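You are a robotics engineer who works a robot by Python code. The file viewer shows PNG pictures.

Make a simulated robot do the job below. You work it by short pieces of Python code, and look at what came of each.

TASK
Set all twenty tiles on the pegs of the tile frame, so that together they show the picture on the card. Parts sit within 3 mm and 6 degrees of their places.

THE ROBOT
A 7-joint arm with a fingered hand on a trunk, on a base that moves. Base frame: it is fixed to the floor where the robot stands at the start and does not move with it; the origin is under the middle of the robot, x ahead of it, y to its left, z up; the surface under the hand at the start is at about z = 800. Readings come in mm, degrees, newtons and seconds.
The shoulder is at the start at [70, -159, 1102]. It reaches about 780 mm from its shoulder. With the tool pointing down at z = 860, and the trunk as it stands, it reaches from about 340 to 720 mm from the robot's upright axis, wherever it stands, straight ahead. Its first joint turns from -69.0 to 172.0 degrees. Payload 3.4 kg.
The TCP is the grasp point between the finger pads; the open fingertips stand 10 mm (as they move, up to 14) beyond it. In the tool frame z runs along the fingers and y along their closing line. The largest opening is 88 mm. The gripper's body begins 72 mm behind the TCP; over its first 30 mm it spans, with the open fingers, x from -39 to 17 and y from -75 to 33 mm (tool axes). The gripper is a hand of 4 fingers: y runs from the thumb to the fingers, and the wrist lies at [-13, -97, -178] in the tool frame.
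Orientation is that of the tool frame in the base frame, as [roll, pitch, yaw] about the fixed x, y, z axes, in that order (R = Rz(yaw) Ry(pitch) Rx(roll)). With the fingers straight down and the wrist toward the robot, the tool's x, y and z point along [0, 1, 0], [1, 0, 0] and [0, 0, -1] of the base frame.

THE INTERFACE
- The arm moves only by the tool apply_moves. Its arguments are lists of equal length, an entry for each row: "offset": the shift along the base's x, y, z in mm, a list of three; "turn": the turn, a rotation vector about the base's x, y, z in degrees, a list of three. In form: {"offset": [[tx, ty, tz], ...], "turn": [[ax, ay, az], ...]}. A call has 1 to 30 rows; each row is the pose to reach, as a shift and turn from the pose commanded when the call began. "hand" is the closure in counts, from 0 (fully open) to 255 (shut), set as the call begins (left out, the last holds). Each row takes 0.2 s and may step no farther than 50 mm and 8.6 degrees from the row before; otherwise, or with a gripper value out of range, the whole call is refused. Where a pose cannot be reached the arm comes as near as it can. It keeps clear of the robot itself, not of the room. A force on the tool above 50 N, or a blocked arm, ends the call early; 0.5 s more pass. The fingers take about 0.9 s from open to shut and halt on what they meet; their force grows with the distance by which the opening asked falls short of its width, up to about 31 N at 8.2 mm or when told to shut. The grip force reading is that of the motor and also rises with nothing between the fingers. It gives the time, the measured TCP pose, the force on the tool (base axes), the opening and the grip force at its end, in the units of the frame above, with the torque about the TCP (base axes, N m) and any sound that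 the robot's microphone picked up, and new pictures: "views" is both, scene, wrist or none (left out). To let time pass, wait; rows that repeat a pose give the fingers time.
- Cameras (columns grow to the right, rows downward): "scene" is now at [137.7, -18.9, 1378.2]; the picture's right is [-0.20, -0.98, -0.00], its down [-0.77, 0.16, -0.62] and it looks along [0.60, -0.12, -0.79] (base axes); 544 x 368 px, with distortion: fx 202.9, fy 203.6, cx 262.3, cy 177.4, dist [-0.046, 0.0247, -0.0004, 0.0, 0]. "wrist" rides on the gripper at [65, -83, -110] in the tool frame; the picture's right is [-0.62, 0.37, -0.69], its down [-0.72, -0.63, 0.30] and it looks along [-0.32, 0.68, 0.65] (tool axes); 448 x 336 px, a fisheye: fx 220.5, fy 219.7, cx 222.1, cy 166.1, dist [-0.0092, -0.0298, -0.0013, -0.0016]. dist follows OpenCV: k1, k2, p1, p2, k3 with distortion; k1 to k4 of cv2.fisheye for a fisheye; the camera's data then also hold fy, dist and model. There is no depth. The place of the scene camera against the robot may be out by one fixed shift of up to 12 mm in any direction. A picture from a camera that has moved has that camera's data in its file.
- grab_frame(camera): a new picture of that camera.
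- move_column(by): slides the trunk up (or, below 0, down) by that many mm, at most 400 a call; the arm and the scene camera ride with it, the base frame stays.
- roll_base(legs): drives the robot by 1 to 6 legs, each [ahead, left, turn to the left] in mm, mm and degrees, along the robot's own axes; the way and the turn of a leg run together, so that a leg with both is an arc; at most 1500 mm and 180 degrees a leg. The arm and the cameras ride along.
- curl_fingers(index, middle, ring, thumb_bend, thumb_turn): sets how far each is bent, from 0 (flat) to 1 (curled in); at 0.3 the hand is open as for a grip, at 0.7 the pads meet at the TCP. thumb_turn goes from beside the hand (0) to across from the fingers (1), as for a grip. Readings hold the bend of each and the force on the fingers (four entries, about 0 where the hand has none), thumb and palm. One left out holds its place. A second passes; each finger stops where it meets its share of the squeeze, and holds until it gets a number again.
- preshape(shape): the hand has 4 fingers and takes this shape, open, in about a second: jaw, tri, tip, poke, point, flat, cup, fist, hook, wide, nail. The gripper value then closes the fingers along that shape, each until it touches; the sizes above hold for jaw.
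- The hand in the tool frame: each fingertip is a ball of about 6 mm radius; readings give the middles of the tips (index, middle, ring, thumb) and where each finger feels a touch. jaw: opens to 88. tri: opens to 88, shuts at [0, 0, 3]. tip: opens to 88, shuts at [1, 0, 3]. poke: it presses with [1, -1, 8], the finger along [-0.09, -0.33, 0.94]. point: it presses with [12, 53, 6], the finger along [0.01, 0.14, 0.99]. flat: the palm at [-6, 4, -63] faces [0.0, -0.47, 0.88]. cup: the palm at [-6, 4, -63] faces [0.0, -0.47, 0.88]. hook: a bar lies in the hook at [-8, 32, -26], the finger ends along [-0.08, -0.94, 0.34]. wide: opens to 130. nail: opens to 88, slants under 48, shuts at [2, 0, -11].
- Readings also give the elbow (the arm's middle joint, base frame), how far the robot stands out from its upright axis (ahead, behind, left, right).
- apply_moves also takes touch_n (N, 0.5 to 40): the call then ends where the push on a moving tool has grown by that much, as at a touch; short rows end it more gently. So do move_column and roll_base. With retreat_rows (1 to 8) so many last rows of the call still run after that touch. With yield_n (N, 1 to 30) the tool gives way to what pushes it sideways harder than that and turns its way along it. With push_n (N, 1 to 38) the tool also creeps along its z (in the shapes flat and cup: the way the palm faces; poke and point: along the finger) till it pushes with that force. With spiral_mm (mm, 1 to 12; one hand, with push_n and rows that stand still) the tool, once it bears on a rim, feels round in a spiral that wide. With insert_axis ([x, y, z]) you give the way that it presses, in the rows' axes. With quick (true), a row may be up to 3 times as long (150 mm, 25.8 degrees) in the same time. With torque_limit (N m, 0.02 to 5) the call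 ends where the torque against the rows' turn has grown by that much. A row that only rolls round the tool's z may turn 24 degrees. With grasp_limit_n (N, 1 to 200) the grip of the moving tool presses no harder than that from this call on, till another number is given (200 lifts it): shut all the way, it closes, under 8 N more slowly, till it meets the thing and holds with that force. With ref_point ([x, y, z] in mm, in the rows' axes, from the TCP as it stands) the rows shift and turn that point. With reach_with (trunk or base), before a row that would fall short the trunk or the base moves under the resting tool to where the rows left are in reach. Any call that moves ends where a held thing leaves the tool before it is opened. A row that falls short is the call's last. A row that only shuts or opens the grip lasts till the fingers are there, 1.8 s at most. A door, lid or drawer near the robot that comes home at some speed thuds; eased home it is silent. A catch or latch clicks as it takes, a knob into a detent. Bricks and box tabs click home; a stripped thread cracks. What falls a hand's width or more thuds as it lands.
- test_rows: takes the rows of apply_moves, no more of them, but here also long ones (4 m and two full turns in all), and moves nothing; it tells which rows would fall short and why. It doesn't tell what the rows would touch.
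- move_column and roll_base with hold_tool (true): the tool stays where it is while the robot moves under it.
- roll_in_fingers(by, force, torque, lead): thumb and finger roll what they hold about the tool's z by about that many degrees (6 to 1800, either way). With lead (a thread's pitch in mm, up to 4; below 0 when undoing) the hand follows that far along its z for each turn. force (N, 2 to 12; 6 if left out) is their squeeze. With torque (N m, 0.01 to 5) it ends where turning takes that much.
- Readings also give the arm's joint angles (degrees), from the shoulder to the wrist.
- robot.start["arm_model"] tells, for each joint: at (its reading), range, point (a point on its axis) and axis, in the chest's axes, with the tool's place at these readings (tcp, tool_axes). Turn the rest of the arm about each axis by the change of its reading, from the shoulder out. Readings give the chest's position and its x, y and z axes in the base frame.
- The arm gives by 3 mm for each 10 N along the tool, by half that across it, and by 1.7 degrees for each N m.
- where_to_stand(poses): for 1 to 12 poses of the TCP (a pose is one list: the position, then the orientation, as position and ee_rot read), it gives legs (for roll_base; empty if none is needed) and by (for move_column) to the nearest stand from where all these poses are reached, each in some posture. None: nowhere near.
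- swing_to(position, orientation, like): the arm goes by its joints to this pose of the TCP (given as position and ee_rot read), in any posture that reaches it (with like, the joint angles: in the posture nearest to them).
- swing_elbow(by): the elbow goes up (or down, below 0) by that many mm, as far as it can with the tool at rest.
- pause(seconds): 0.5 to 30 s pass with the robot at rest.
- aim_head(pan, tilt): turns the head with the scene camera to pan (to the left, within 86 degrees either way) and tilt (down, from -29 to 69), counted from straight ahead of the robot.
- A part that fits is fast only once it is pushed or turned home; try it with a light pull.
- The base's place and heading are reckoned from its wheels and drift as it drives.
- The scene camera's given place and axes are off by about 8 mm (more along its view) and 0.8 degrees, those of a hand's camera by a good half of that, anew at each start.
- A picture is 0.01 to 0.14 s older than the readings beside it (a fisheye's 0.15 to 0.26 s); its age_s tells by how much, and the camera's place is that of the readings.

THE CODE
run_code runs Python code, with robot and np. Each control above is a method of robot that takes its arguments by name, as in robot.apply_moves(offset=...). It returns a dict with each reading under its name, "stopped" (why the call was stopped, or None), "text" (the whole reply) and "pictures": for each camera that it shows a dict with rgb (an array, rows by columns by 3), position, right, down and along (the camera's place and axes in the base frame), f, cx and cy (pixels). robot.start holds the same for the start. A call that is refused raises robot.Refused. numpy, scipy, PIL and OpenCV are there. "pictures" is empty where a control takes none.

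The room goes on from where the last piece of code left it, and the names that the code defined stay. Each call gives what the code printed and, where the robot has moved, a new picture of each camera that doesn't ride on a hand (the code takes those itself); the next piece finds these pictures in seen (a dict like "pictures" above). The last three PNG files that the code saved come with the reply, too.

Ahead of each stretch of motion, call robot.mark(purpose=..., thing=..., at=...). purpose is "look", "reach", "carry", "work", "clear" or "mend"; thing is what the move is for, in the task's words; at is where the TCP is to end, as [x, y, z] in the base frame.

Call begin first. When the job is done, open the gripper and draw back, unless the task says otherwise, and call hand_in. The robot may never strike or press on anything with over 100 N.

Request:
begin()

```text
The code runs in /workdir/runs/start0.
time: 0.0
position: [539.4, -99.5, 1125.7]
ee_rot: [-180.0, -0.2, 90.0]
contact_force: [-0.3, 0.6, 0.3]
wrist_torque: [-0.02, 0.02, 0.02]
grip_width: 87.4
gripper_force: 0.0
shape: jaw
bend: [0.3, 0.3, 0.3, 0.3, 0.97]
finger forces: [0.1, 0.1, 0.0, 0.1, 0.1, 0.0]
fingertips: [[4.6, 49.0, 1.9], [-8.3, 49.6, 2.7], [-23.0, 50.1, -0.7], [0.5, -50.8, 1.0]]
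joint angles: [168.0, -8.4, 1.2, 95.6, 8.0, -35.2, 0.6]
elbow: [151.0, -118.1, 1367.8]
trunk travel left (down, up): [-725.0, 115.0]
robot x, y, heading: [3.0, -3.1, -0.1]
stands out: [604.0, 225.0, 227.0, 227.0]
chest position: [0.7, -0.6, 1103.1]
chest axes: [[1.0, 0.0, -0.0004], [0.0, 1.0, 0.0007], [0.0004, -0.0007, 1.0]]
head pan, tilt: [-11.7, 52.0]
at 0 s; pictures: scene
```

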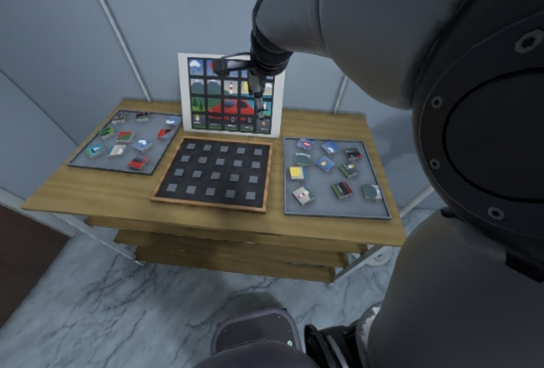

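```python
import numpy as np, cv2, json
from PIL import Image
print({k:v for k,v in robot.start.items() if k not in('pictures','text')})
p=robot.start['pictures']['scene']
print({k:v for k,v in p.items() if k!='rgb'})
w=robot.grab_frame(camera='wrist')
print(w.keys())
pw=w['pictures']['wrist']
print({k:v for k,v in pw.items() if k!='rgb'})
def up(a,s,name):
    Image.fromarray(cv2.resize(a,None,fx=s,fy=s,interpolation=cv2.INTER_CUBIC)).save(name)
up(p['rgb'][30:260,10:420],4,'s.png')
up(pw['rgb'],3,'w.png')
```

```text
{'stopped': None, 'time': 0.0, 'position': [539.4, -99.5, 1125.7], 'ee_rot': [-180.0, -0.2, 90.0], 'contact_force': [-0.3, 0.6, 0.3], 'wrist_torque': [-0.02, 0.02, 0.02], 'grip_width': 87.4, 'gripper_force': 0.0, 'shape': 'jaw', 'bend': [0.3, 0.3, 0.3, 0.3, 0.97], 'finger forces': [0.1, 0.1, 0.0, 0.1, 0.1, 0.0], 'fingertips': [[4.6, 49.0, 1.9], [-8.3, 49.6, 2.7], [-23.0, 50.1, -0.7], [0.5, -50.8, 1.0]], 'joint angles': [168.0, -8.4, 1.2, 95.6, 8.0, -35.2, 0.6], 'elbow': [151.0, -118.1, 1367.8], 'trunk travel left (down, up)': [-725.0, 115.0], 'robot x, y, heading': [3.0, -3.1, -0.1], 'stands out': [604.0, 225.0, 227.0, 227.0], 'chest position': [0.7, -0.6, 1103.1], 'chest axes': [[1.0, 0.0, -0.0004], [0.0, 1.0, 0.0007], [0.0004, -0.0007, 1.0]], 'head pan, tilt': [-11.7, 52.0], 'arm_model': {'at': [167.99, -8.39, 1.21, 95.64, 8.03, -35.22, 0.56], 'range': [[-66.0, 170.0], [-23.0, 147.0], [-147.0, 147.0], [2.0, 144.0], [-164.0, 164.0], [-115.0, 115.0], [-172.0, 172.0]], 'point': [[69.5, -91.4, 0.4], [69.5, -158.1, 0.4], [86.8, -145.8, 81.6], [154.9, -116.5, 265.1], [252.6, -111.6, 263.5], [441.9, -110.4, 202.9], [475.0, -110.4, 159.0]], 'axis': [[0.0, -1.0, 0.0007], [0.9782, -0.0001, -0.2076], [0.2054, 0.1466, 0.9676], [-0.051, 0.989, -0.139], [0.9524, 0.0063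, -0.3048], [0.0085, -0.9999, 0.006], [0.6023, 0.0004, -0.7983]], 'slides': [False, False, False, False, False, False, False], 'tcp': [538.9, -97.7, 25.1], 'tool_axes': [[-0.0007, 1.0, -0.0001], [1.0, 0.0007, 0.0006], [0.0006, -0.0001, -1.0]]}}
{'position': array([ 137.7,  -18.9, 1378.2]), 'right': array([-2.023e-01, -9.793e-01, -6.000e-04]), 'down': array([-0.7716,  0.1597, -0.6158]), 'along': array([ 0.6031, -0.1241, -0.7879]), 'f': 202.9, 'cx': 262.3, 'cy': 177.4, 'fy': 203.6, 'dist': array([-0.046 ,  0.0247, -0.0004,  0.    ,  0.    ]), 'model': 'radial', 'age_s': 0.022}
dict_keys(['stopped', 'text', 'taken', 'pictures'])
{'position': array([ 455. ,  -34. , 1235.7]), 'right': array([ 0.3688, -0.6216,  0.691 ]), 'down': array([-0.629 , -0.7143, -0.3067]), 'along': array([ 0.6842, -0.3216, -0.6545]), 'f': 220.5, 'cx': 222.1, 'cy': 166.1, 'fy': 219.7, 'dist': array([-0.0092, -0.0298, -0.0013, -0.0016]), 'model': 'fisheye', 'age_s': 0.203}
at 0 s; pictures: s.png, w.png
```

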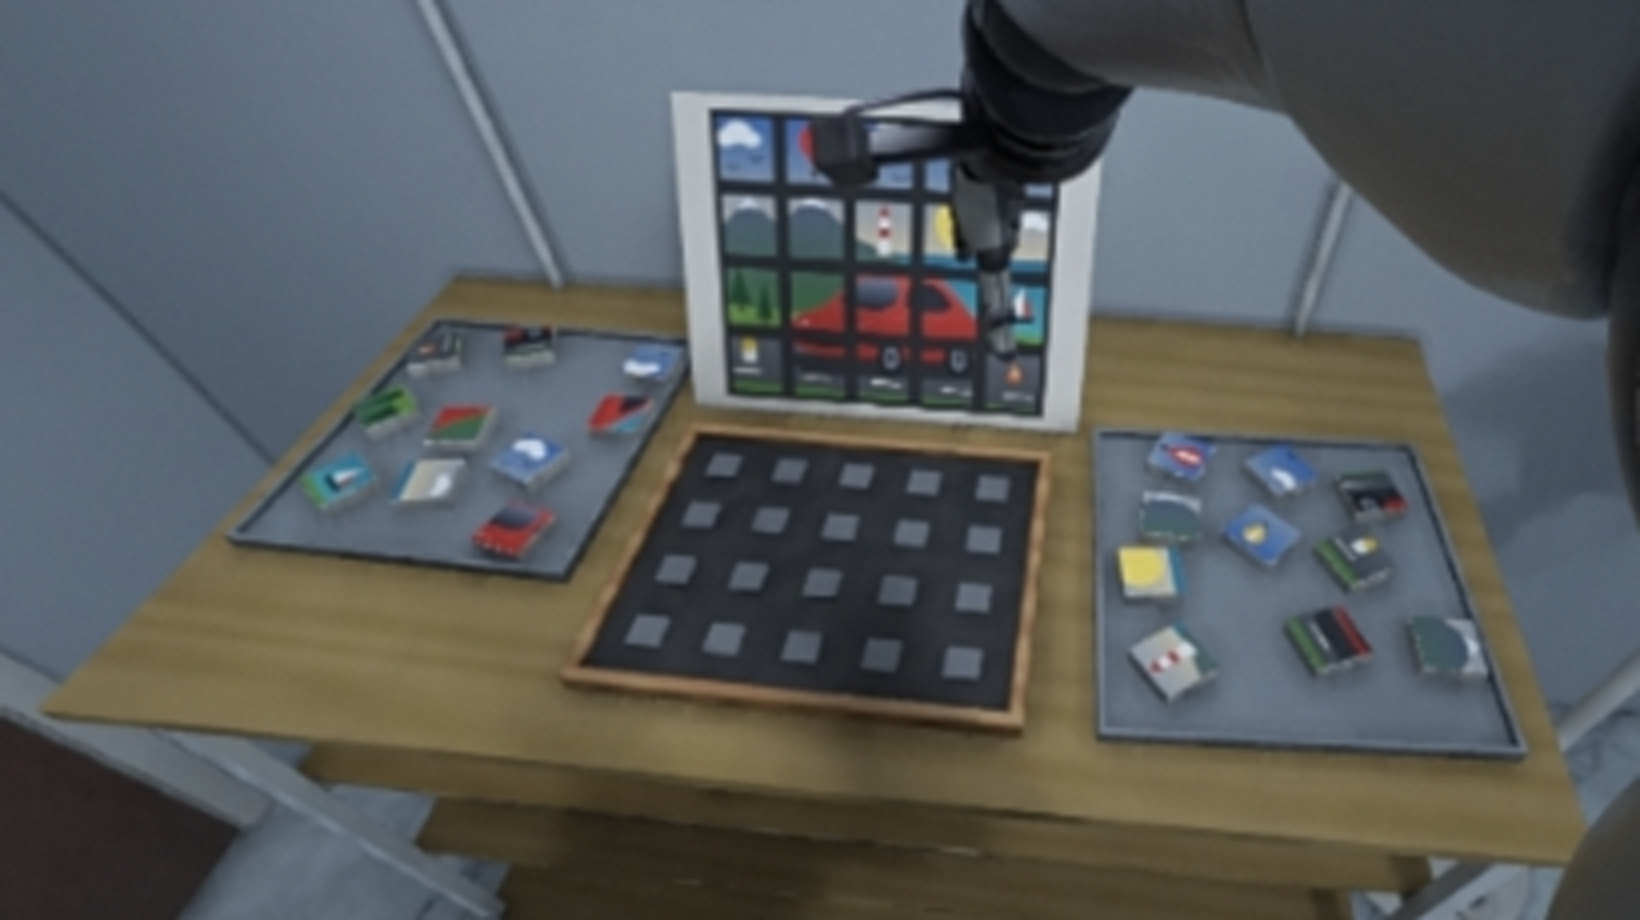

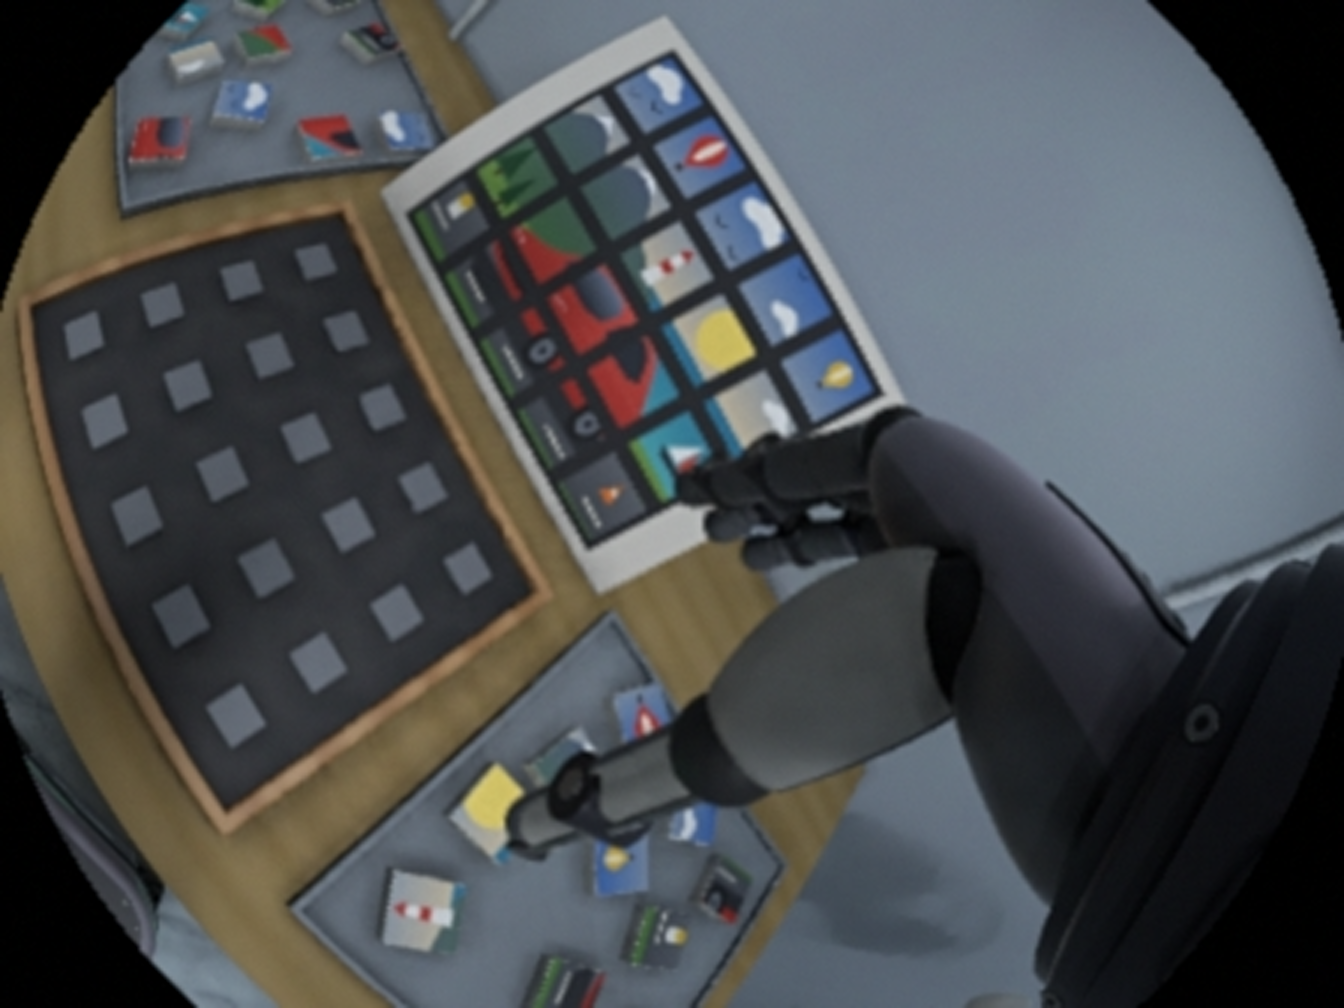

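```python
from scipy.spatial.transform import Rotation as Rot
def grab(cam,n=8):
    ps=[robot.grab_frame(camera=cam)['pictures'][cam] for i in range(n)]
    q=dict(ps[-1]); q['rgb']=np.mean([x['rgb'].astype(np.float32) for x in ps],0)
    q['sd']=np.std([x['rgb'].astype(np.float32) for x in ps],0).mean()
    return q
def camR(p):
    R=np.array([p['right'],p['down'],p['along']],float)
    u,s,vt=np.linalg.svd(R); return u@vt
def proj(p,X):
    X=np.asarray(X,float); c=(X-p['position'])@camR(p).T
    d=p['dist']
    if p['model']=='fisheye':
        r=np.hypot(c[...,0],c[...,1])+1e-9; th=np.arctan2(r,c[...,2])
        td=th*(1+d[0]*th**2+d[1]*th**4+d[2]*th**6+d[3]*th**8)
        td=np.where(th>1.5,10,td)
        x=c[...,0]/r*td;y=c[...,1]/r*td
    else:
        a=c[...,0]/c[...,2];b=c[...,1]/c[...,2];r2=a*a+b*b
        k=1+d[0]*r2+d[1]*r2**2+d[4]*r2**3
        x=a*k+2*d[2]*a*b+d[3]*(r2+2*a*a);y=b*k+d[2]*(r2+2*b*b)+2*d[3]*a*b
    return np.stack([x*p['f']+p['cx'],y*p['fy']+p['cy']],-1)
def ray(p,uv):
    uv=np.asarray(uv,float).reshape(-1,1,2)
    K=np.array([[p['f'],0,p['cx']],[0,p['fy'],p['cy']],[0,0,1]])
    if p['model']=='fisheye':
        x=(uv[:,0,0]-p['cx'])/p['f'];y=(uv[:,0,1]-p['cy'])/p['fy'];td=np.hypot(x,y)+1e-12;th=td.copy();d=p['dist']
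        for i in range(40): th=td/(1+d[0]*th**2+d[1]*th**4+d[2]*th**6+d[3]*th**8)
        c=np.stack([x/td*np.sin(th),y/td*np.sin(th),np.cos(th)],-1)
    else:
        n=cv2.undistortPointsIter(uv,K,np.array(p['dist']),None,None,(3,50,1e-9))[:,0]
        c=np.c_[n,np.ones(len(n))];c/=np.linalg.norm(c,axis=1)[:,None]
    return c@camR(p)
def onz(p,uv,z):
    r=ray(p,uv);t=(z-p['position'][2])/r[:,2];return p['position']+r*t[:,None]
def ortho(p,x0,x1,y0,y1,z,s=2):
    # image up=+x, left=+y
    xs=x1-(np.arange(int((x1-x0)*s))+.5)/s; ys=y1-(np.arange(int((y1-y0)*s))+.5)/s
    X,Y=np.meshgrid(xs,ys,indexing='ij')
    uv=proj(p,np.stack([X,Y,np.full_like(X,z)],-1)).astype(np.float32)
    return cv2.remap(p['rgb'].astype(np.float32),uv[...,0],uv[...,1],cv2.INTER_CUBIC)
def save(a,name,g=1.0):
    Image.fromarray(np.clip(a*g,0,255).astype(np.uint8)).save(name)
def grid(im,x0,x1,y0,y1,s,step=50):
    im=np.ascontiguousarray(np.clip(im,0,255).astype(np.uint8))
    for x in range(int(np.ceil(x0/step))*step,int(x1)+1,step):
        r=int((x1-x)*s);cv2.line(im,(0,r),(12,r),(255,255,0),1);cv2.putText(im,str(x),(14,r+4),0,.4,(255,255,0),1)
        for y in range(int(np.ceil(y0/step))*step,int(y1)+1,step):
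            c=int((y1-y)*s);cv2.drawMarker(im,(c,r),(255,255,0),0,5)
    for y in range(int(np.ceil(y0/step))*step,int(y1)+1,step):
        c=int((y1-y)*s);cv2.putText(im,str(y),(c-12,12),0,.4,(255,255,0),1)
    return im
S0=grab('scene',16);W0=grab('wrist',16);print(S0['sd'],W0['sd'])
B=(330,800,-480,560)
save(grid(ortho(S0,*B,805,1.7)*1.3,*B,1.7),'s.png')
save(grid(ortho(W0,*B,805,1.7)*1.3,*B,1.7),'w.png')
```

```text
0.72898775 3.7594328
at 0 s; pictures: s.png, w.png
```

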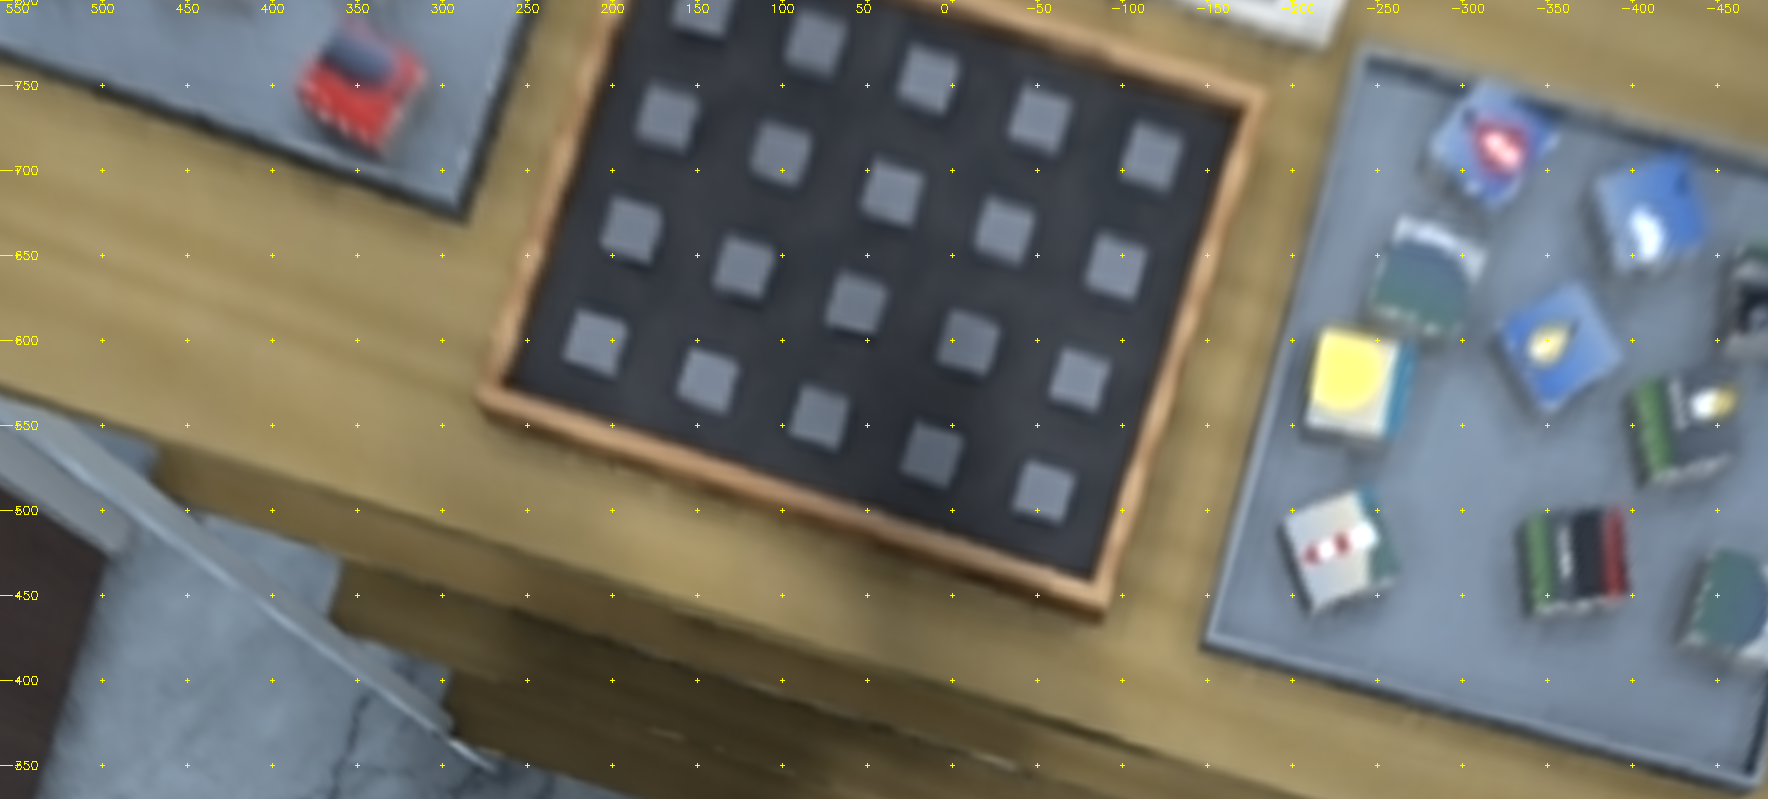

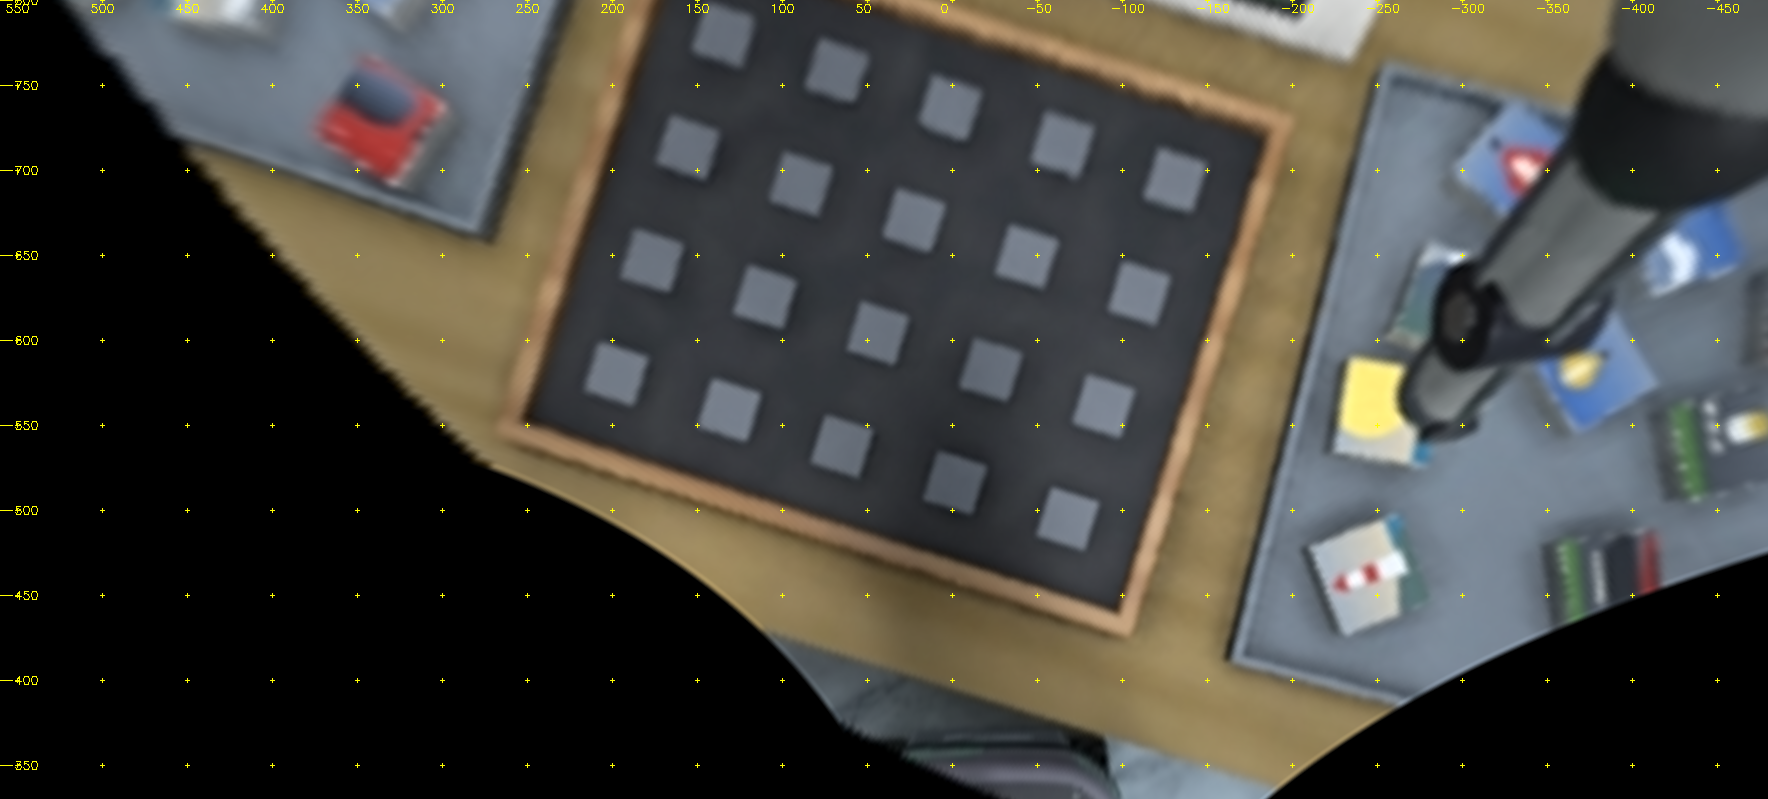

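```python
B=(300,1150,-600,700)
save(grid(ortho(S0,*B,812,1.4)*1.3,*B,1.4),'s.png')
save(grid(ortho(W0,*B,812,1.4)*1.3,*B,1.4),'w.png')
src=np.float32([[672,50],[880,392],[588,550],[408,213]])/3-1/3
rr=ray(W0,src)
# card homography from rays
c=rr@camR(W0).T
dst=np.float32([[0,0],[1400,0],[1400,1120],[0,1120]])+40
H=cv2.getPerspectiveTransform(dst,np.float32(c[:,:2]/c[:,2:]))
U,V=np.meshgrid(np.arange(1480),np.arange(1200))
h=np.stack([U,V,np.ones_like(U)],-1)@H.T;h=h/h[...,2:]
uv=proj(W0,W0['position']+h@camR(W0)).astype(np.float32)
card=cv2.remap(W0['rgb'],uv[...,0],uv[...,1],cv2.INTER_CUBIC)
save(card,'card.png',1.3)
```

```text
at 0 s; pictures: s.png, w.png, card.png
```

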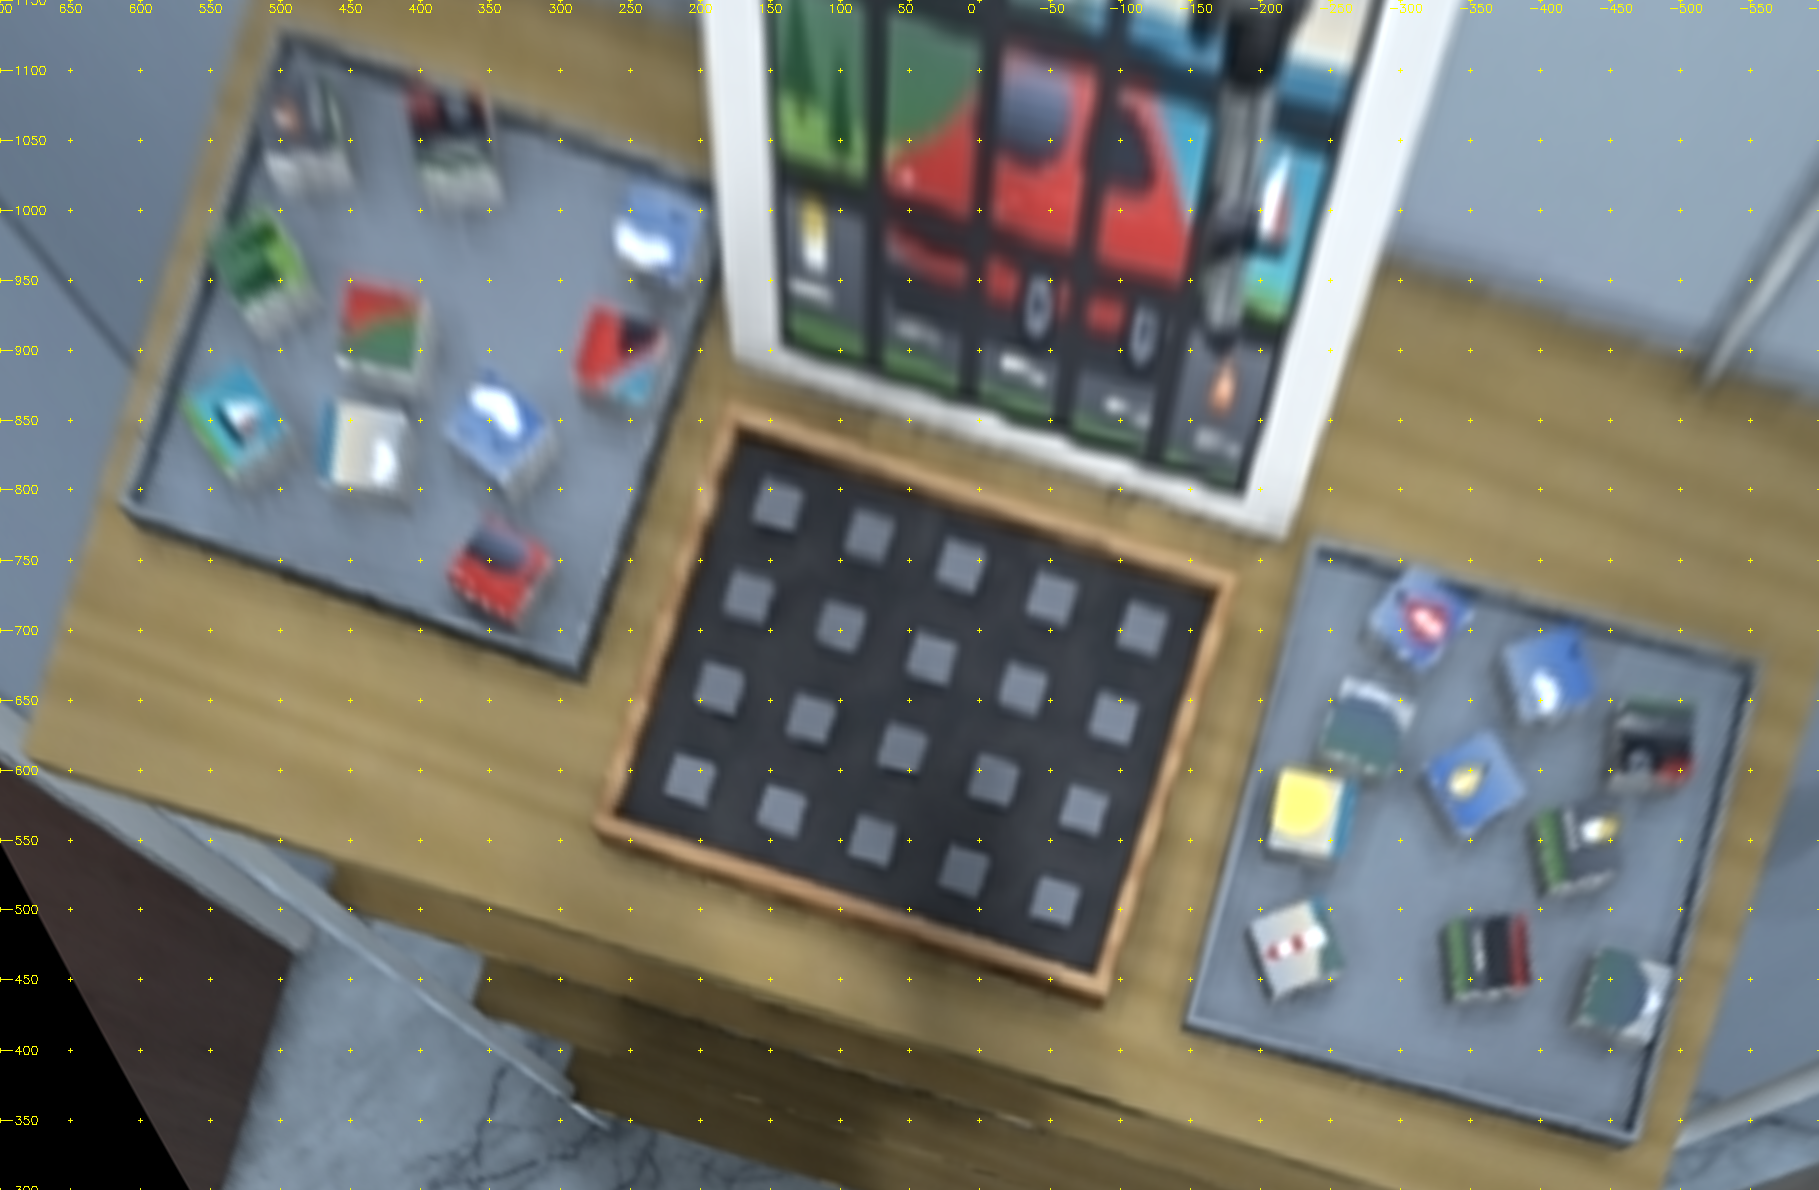

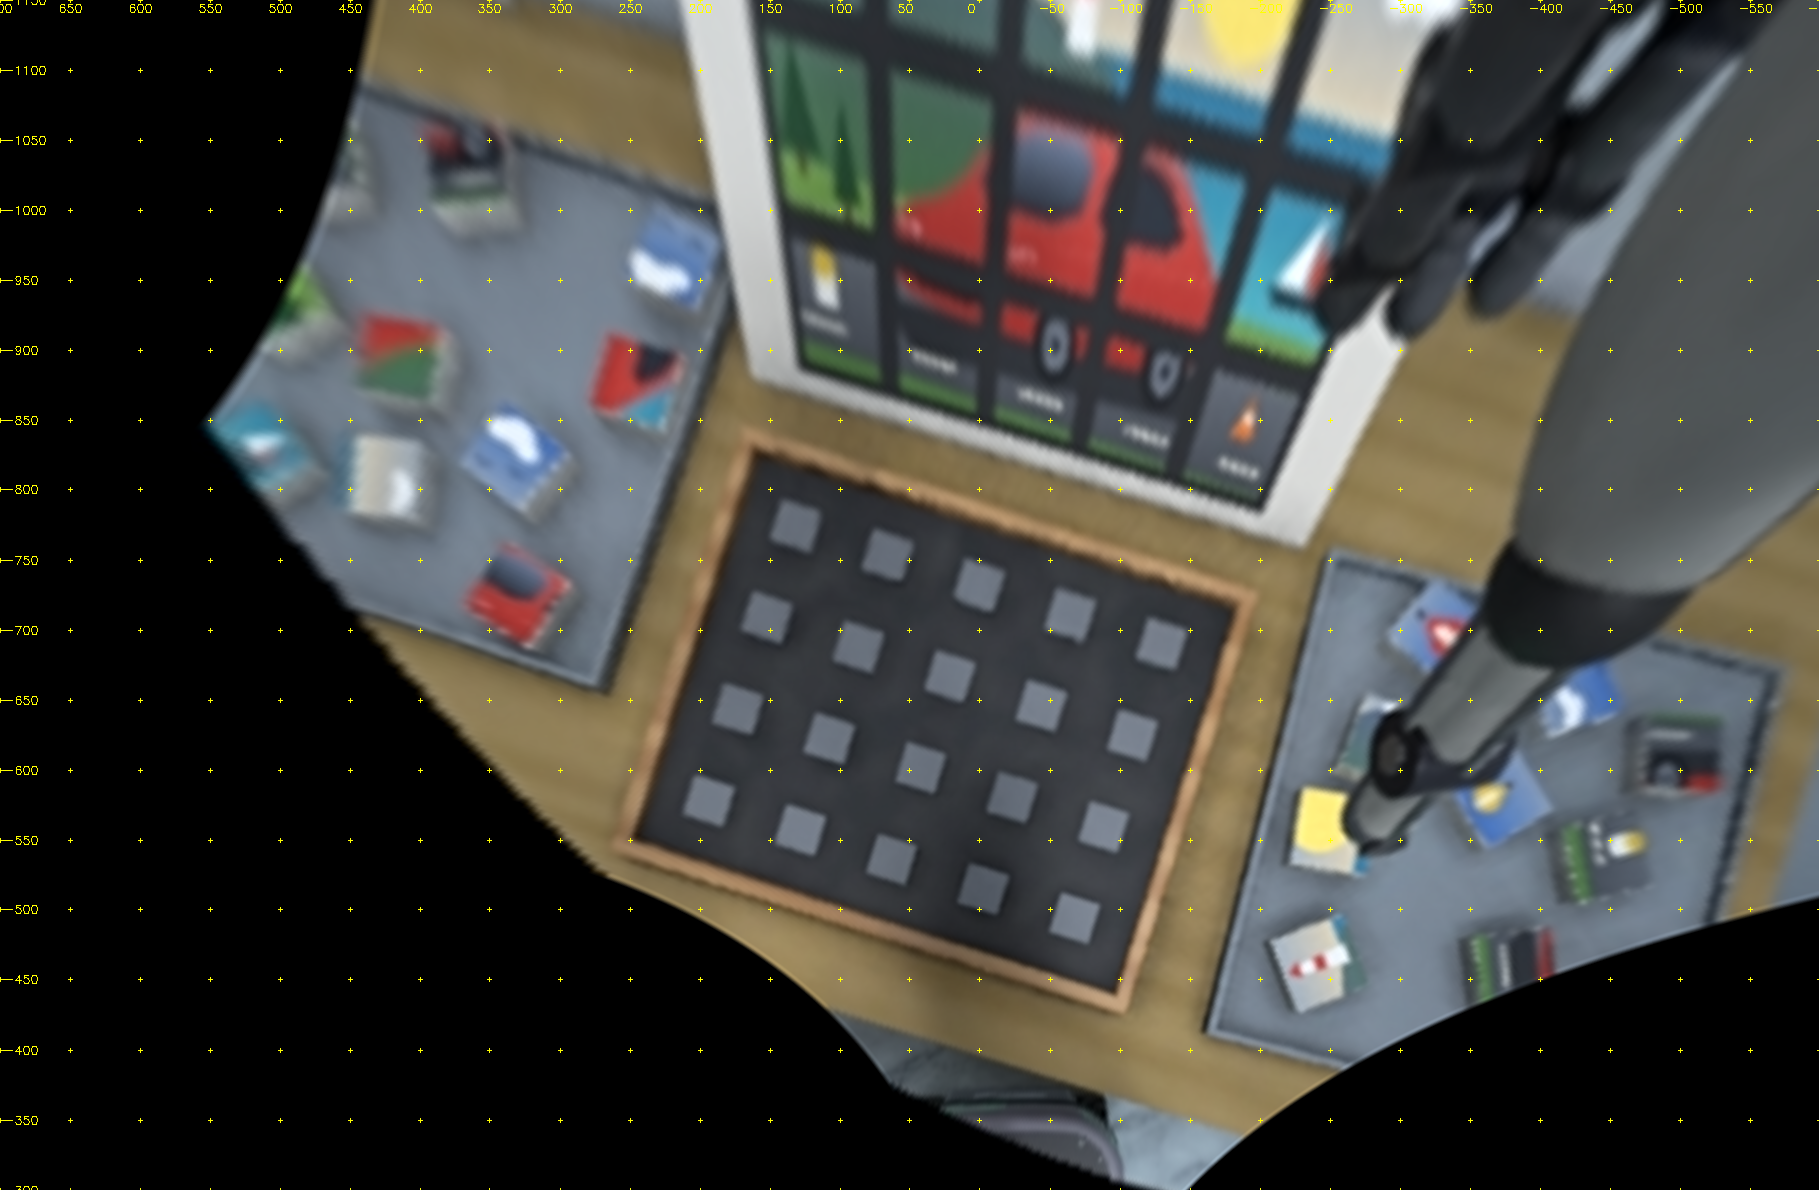

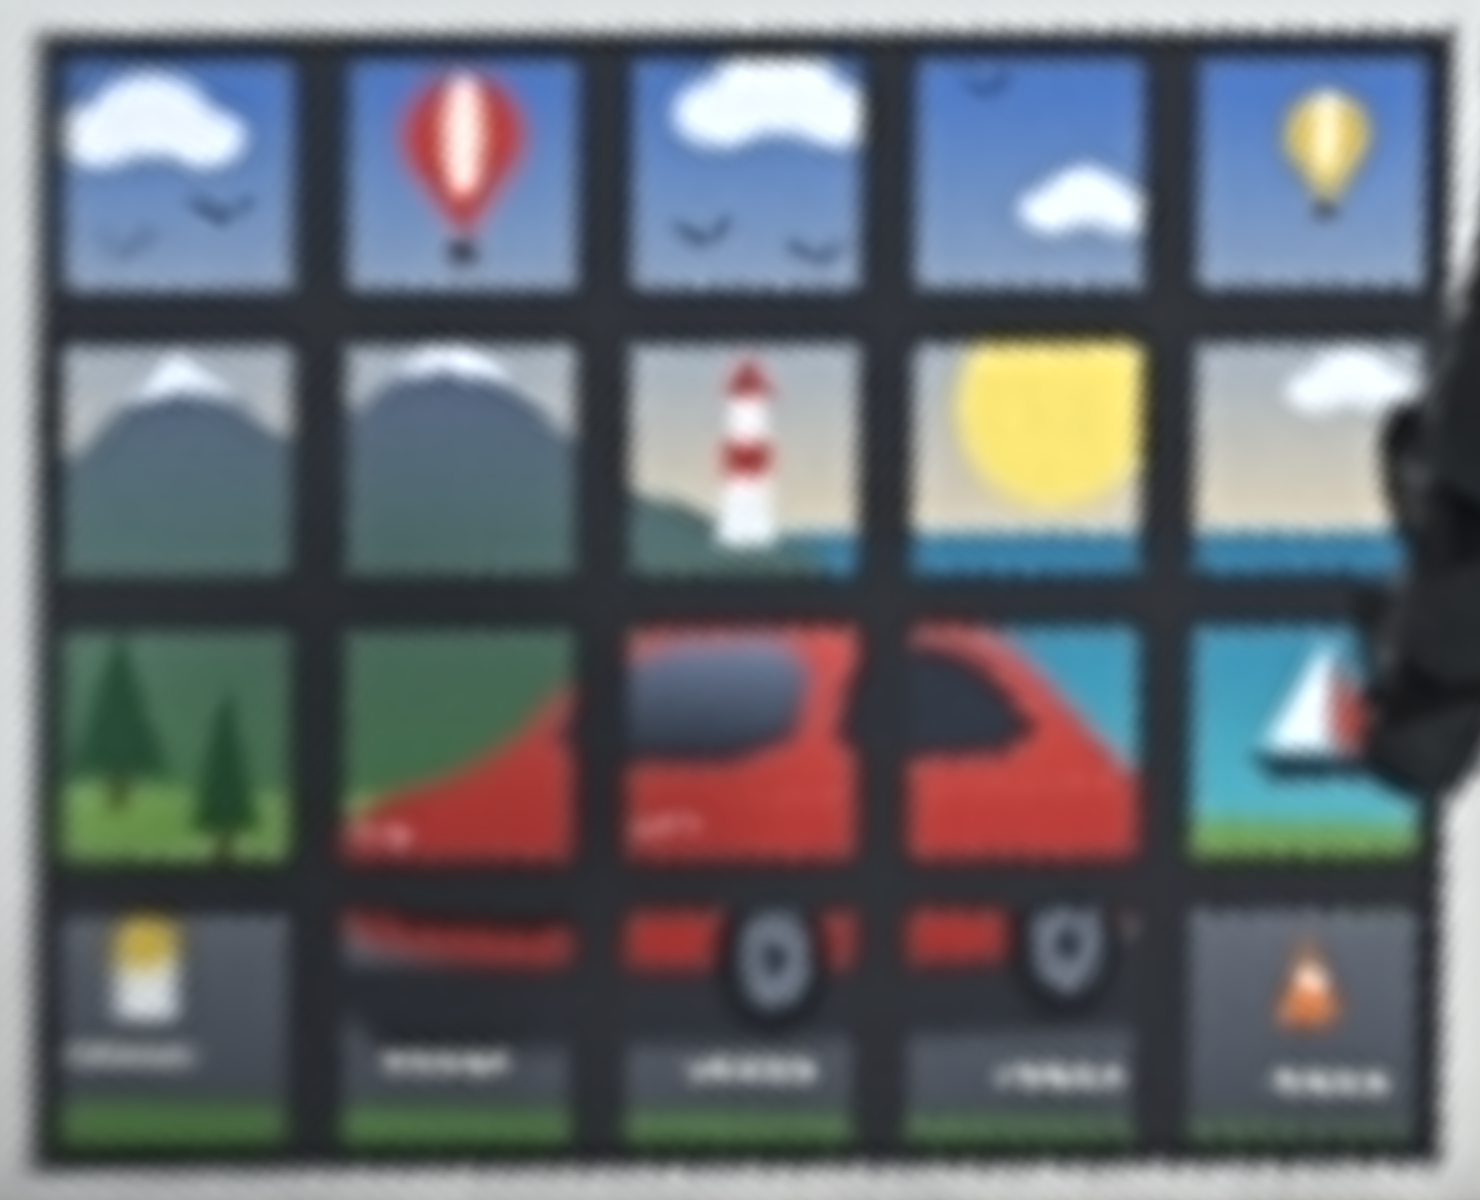

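```python
from scipy.optimize import least_squares
from scipy import ndimage as ndi
def peg_centroids(p,c00,c04,c30,z):
    out={}
    for r in range(4):
        for c in range(5):
            q=np.array(c00)+(np.array(c04)-c00)*c/4+(np.array(c30)-c00)*r/3
            for it in range(3):
                o=ortho(p,q[0]-26,q[0]+26,q[1]-26,q[1]+26,z,4).mean(2)
                hi=np.median(o[84:124,84:124]);lo=np.percentile(o,25)
                m=o>(hi+lo)/2;l,n=ndi.label(m);m=l==l[104,104]
                i,j=ndi.center_of_mass(m);q=np.array([q[0]+26-(i+.5)/4,q[1]+26-(j+.5)/4])
            out[r,c]=(q,np.sqrt(m.sum())/4)
    return out
def px2(B,s,c,r): return np.array([B[1]-r/s,B[3]-c/s])
ps=peg_centroids(S0,px2(B,1.4,778,503),px2(B,1.4,1143,628),px2(B,1.4,690,779),812)
pw=peg_centroids(W0,px2(B,1.4,796,525),px2(B,1.4,1162,643),px2(B,1.4,709,801),812)
def fitgrid(d):
    k=list(d);Q=np.array([d[i][0] for i in k]);G=np.array([[1.5-r,2-c] for r,c in k])
    A=np.c_[G,np.ones(20)];M=np.linalg.lstsq(A,Q,rcond=None)[0]
    print(M.round(2),np.linalg.norm(M[:2],axis=1),np.degrees(np.arctan2(M[0,1],M[0,0])),np.degrees(np.arctan2(-M[1,0],M[1,1])),'res',np.abs(A@M-Q).max(),'size',np.mean([d[i][1] for i in k]))
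fitgrid(ps);fitgrid(pw)
print(onz(S0,[[255,308]],150),onz(S0,[[255,308]],300))
up(np.clip(S0['rgb'][240:368,150:420]*2,0,255).astype(np.uint8),5,'s.png')
up(np.clip(S0['rgb'][130:225,275:400]*1.4,0,255).astype(np.uint8),12,'a.png')
up(np.clip(S0['rgb'][100:185,60:195]*1.4,0,255).astype(np.uint8),12,'b.png')
```

```text
[[ 65.15 -20.91]
 [ 21.88  65.17]
 [647.63  45.06]] [68.42266647 68.74277941] -17.79237471951456 -18.562028122489387 res 0.9475523614082704 size 29.73566706752511
[[ 65.34 -20.74]
 [ 21.07  65.37]
 [634.24  31.89]] [68.55420383 68.67980756] -17.611372674531875 -17.86769068396274 res 0.32540508035611637 size 29.392216248877652
[[248.82460272  -2.58230466 150.        ]] [[235.25296096  -4.57518391 300.        ]]
at 0 s; pictures: s.png, a.png, b.png
```

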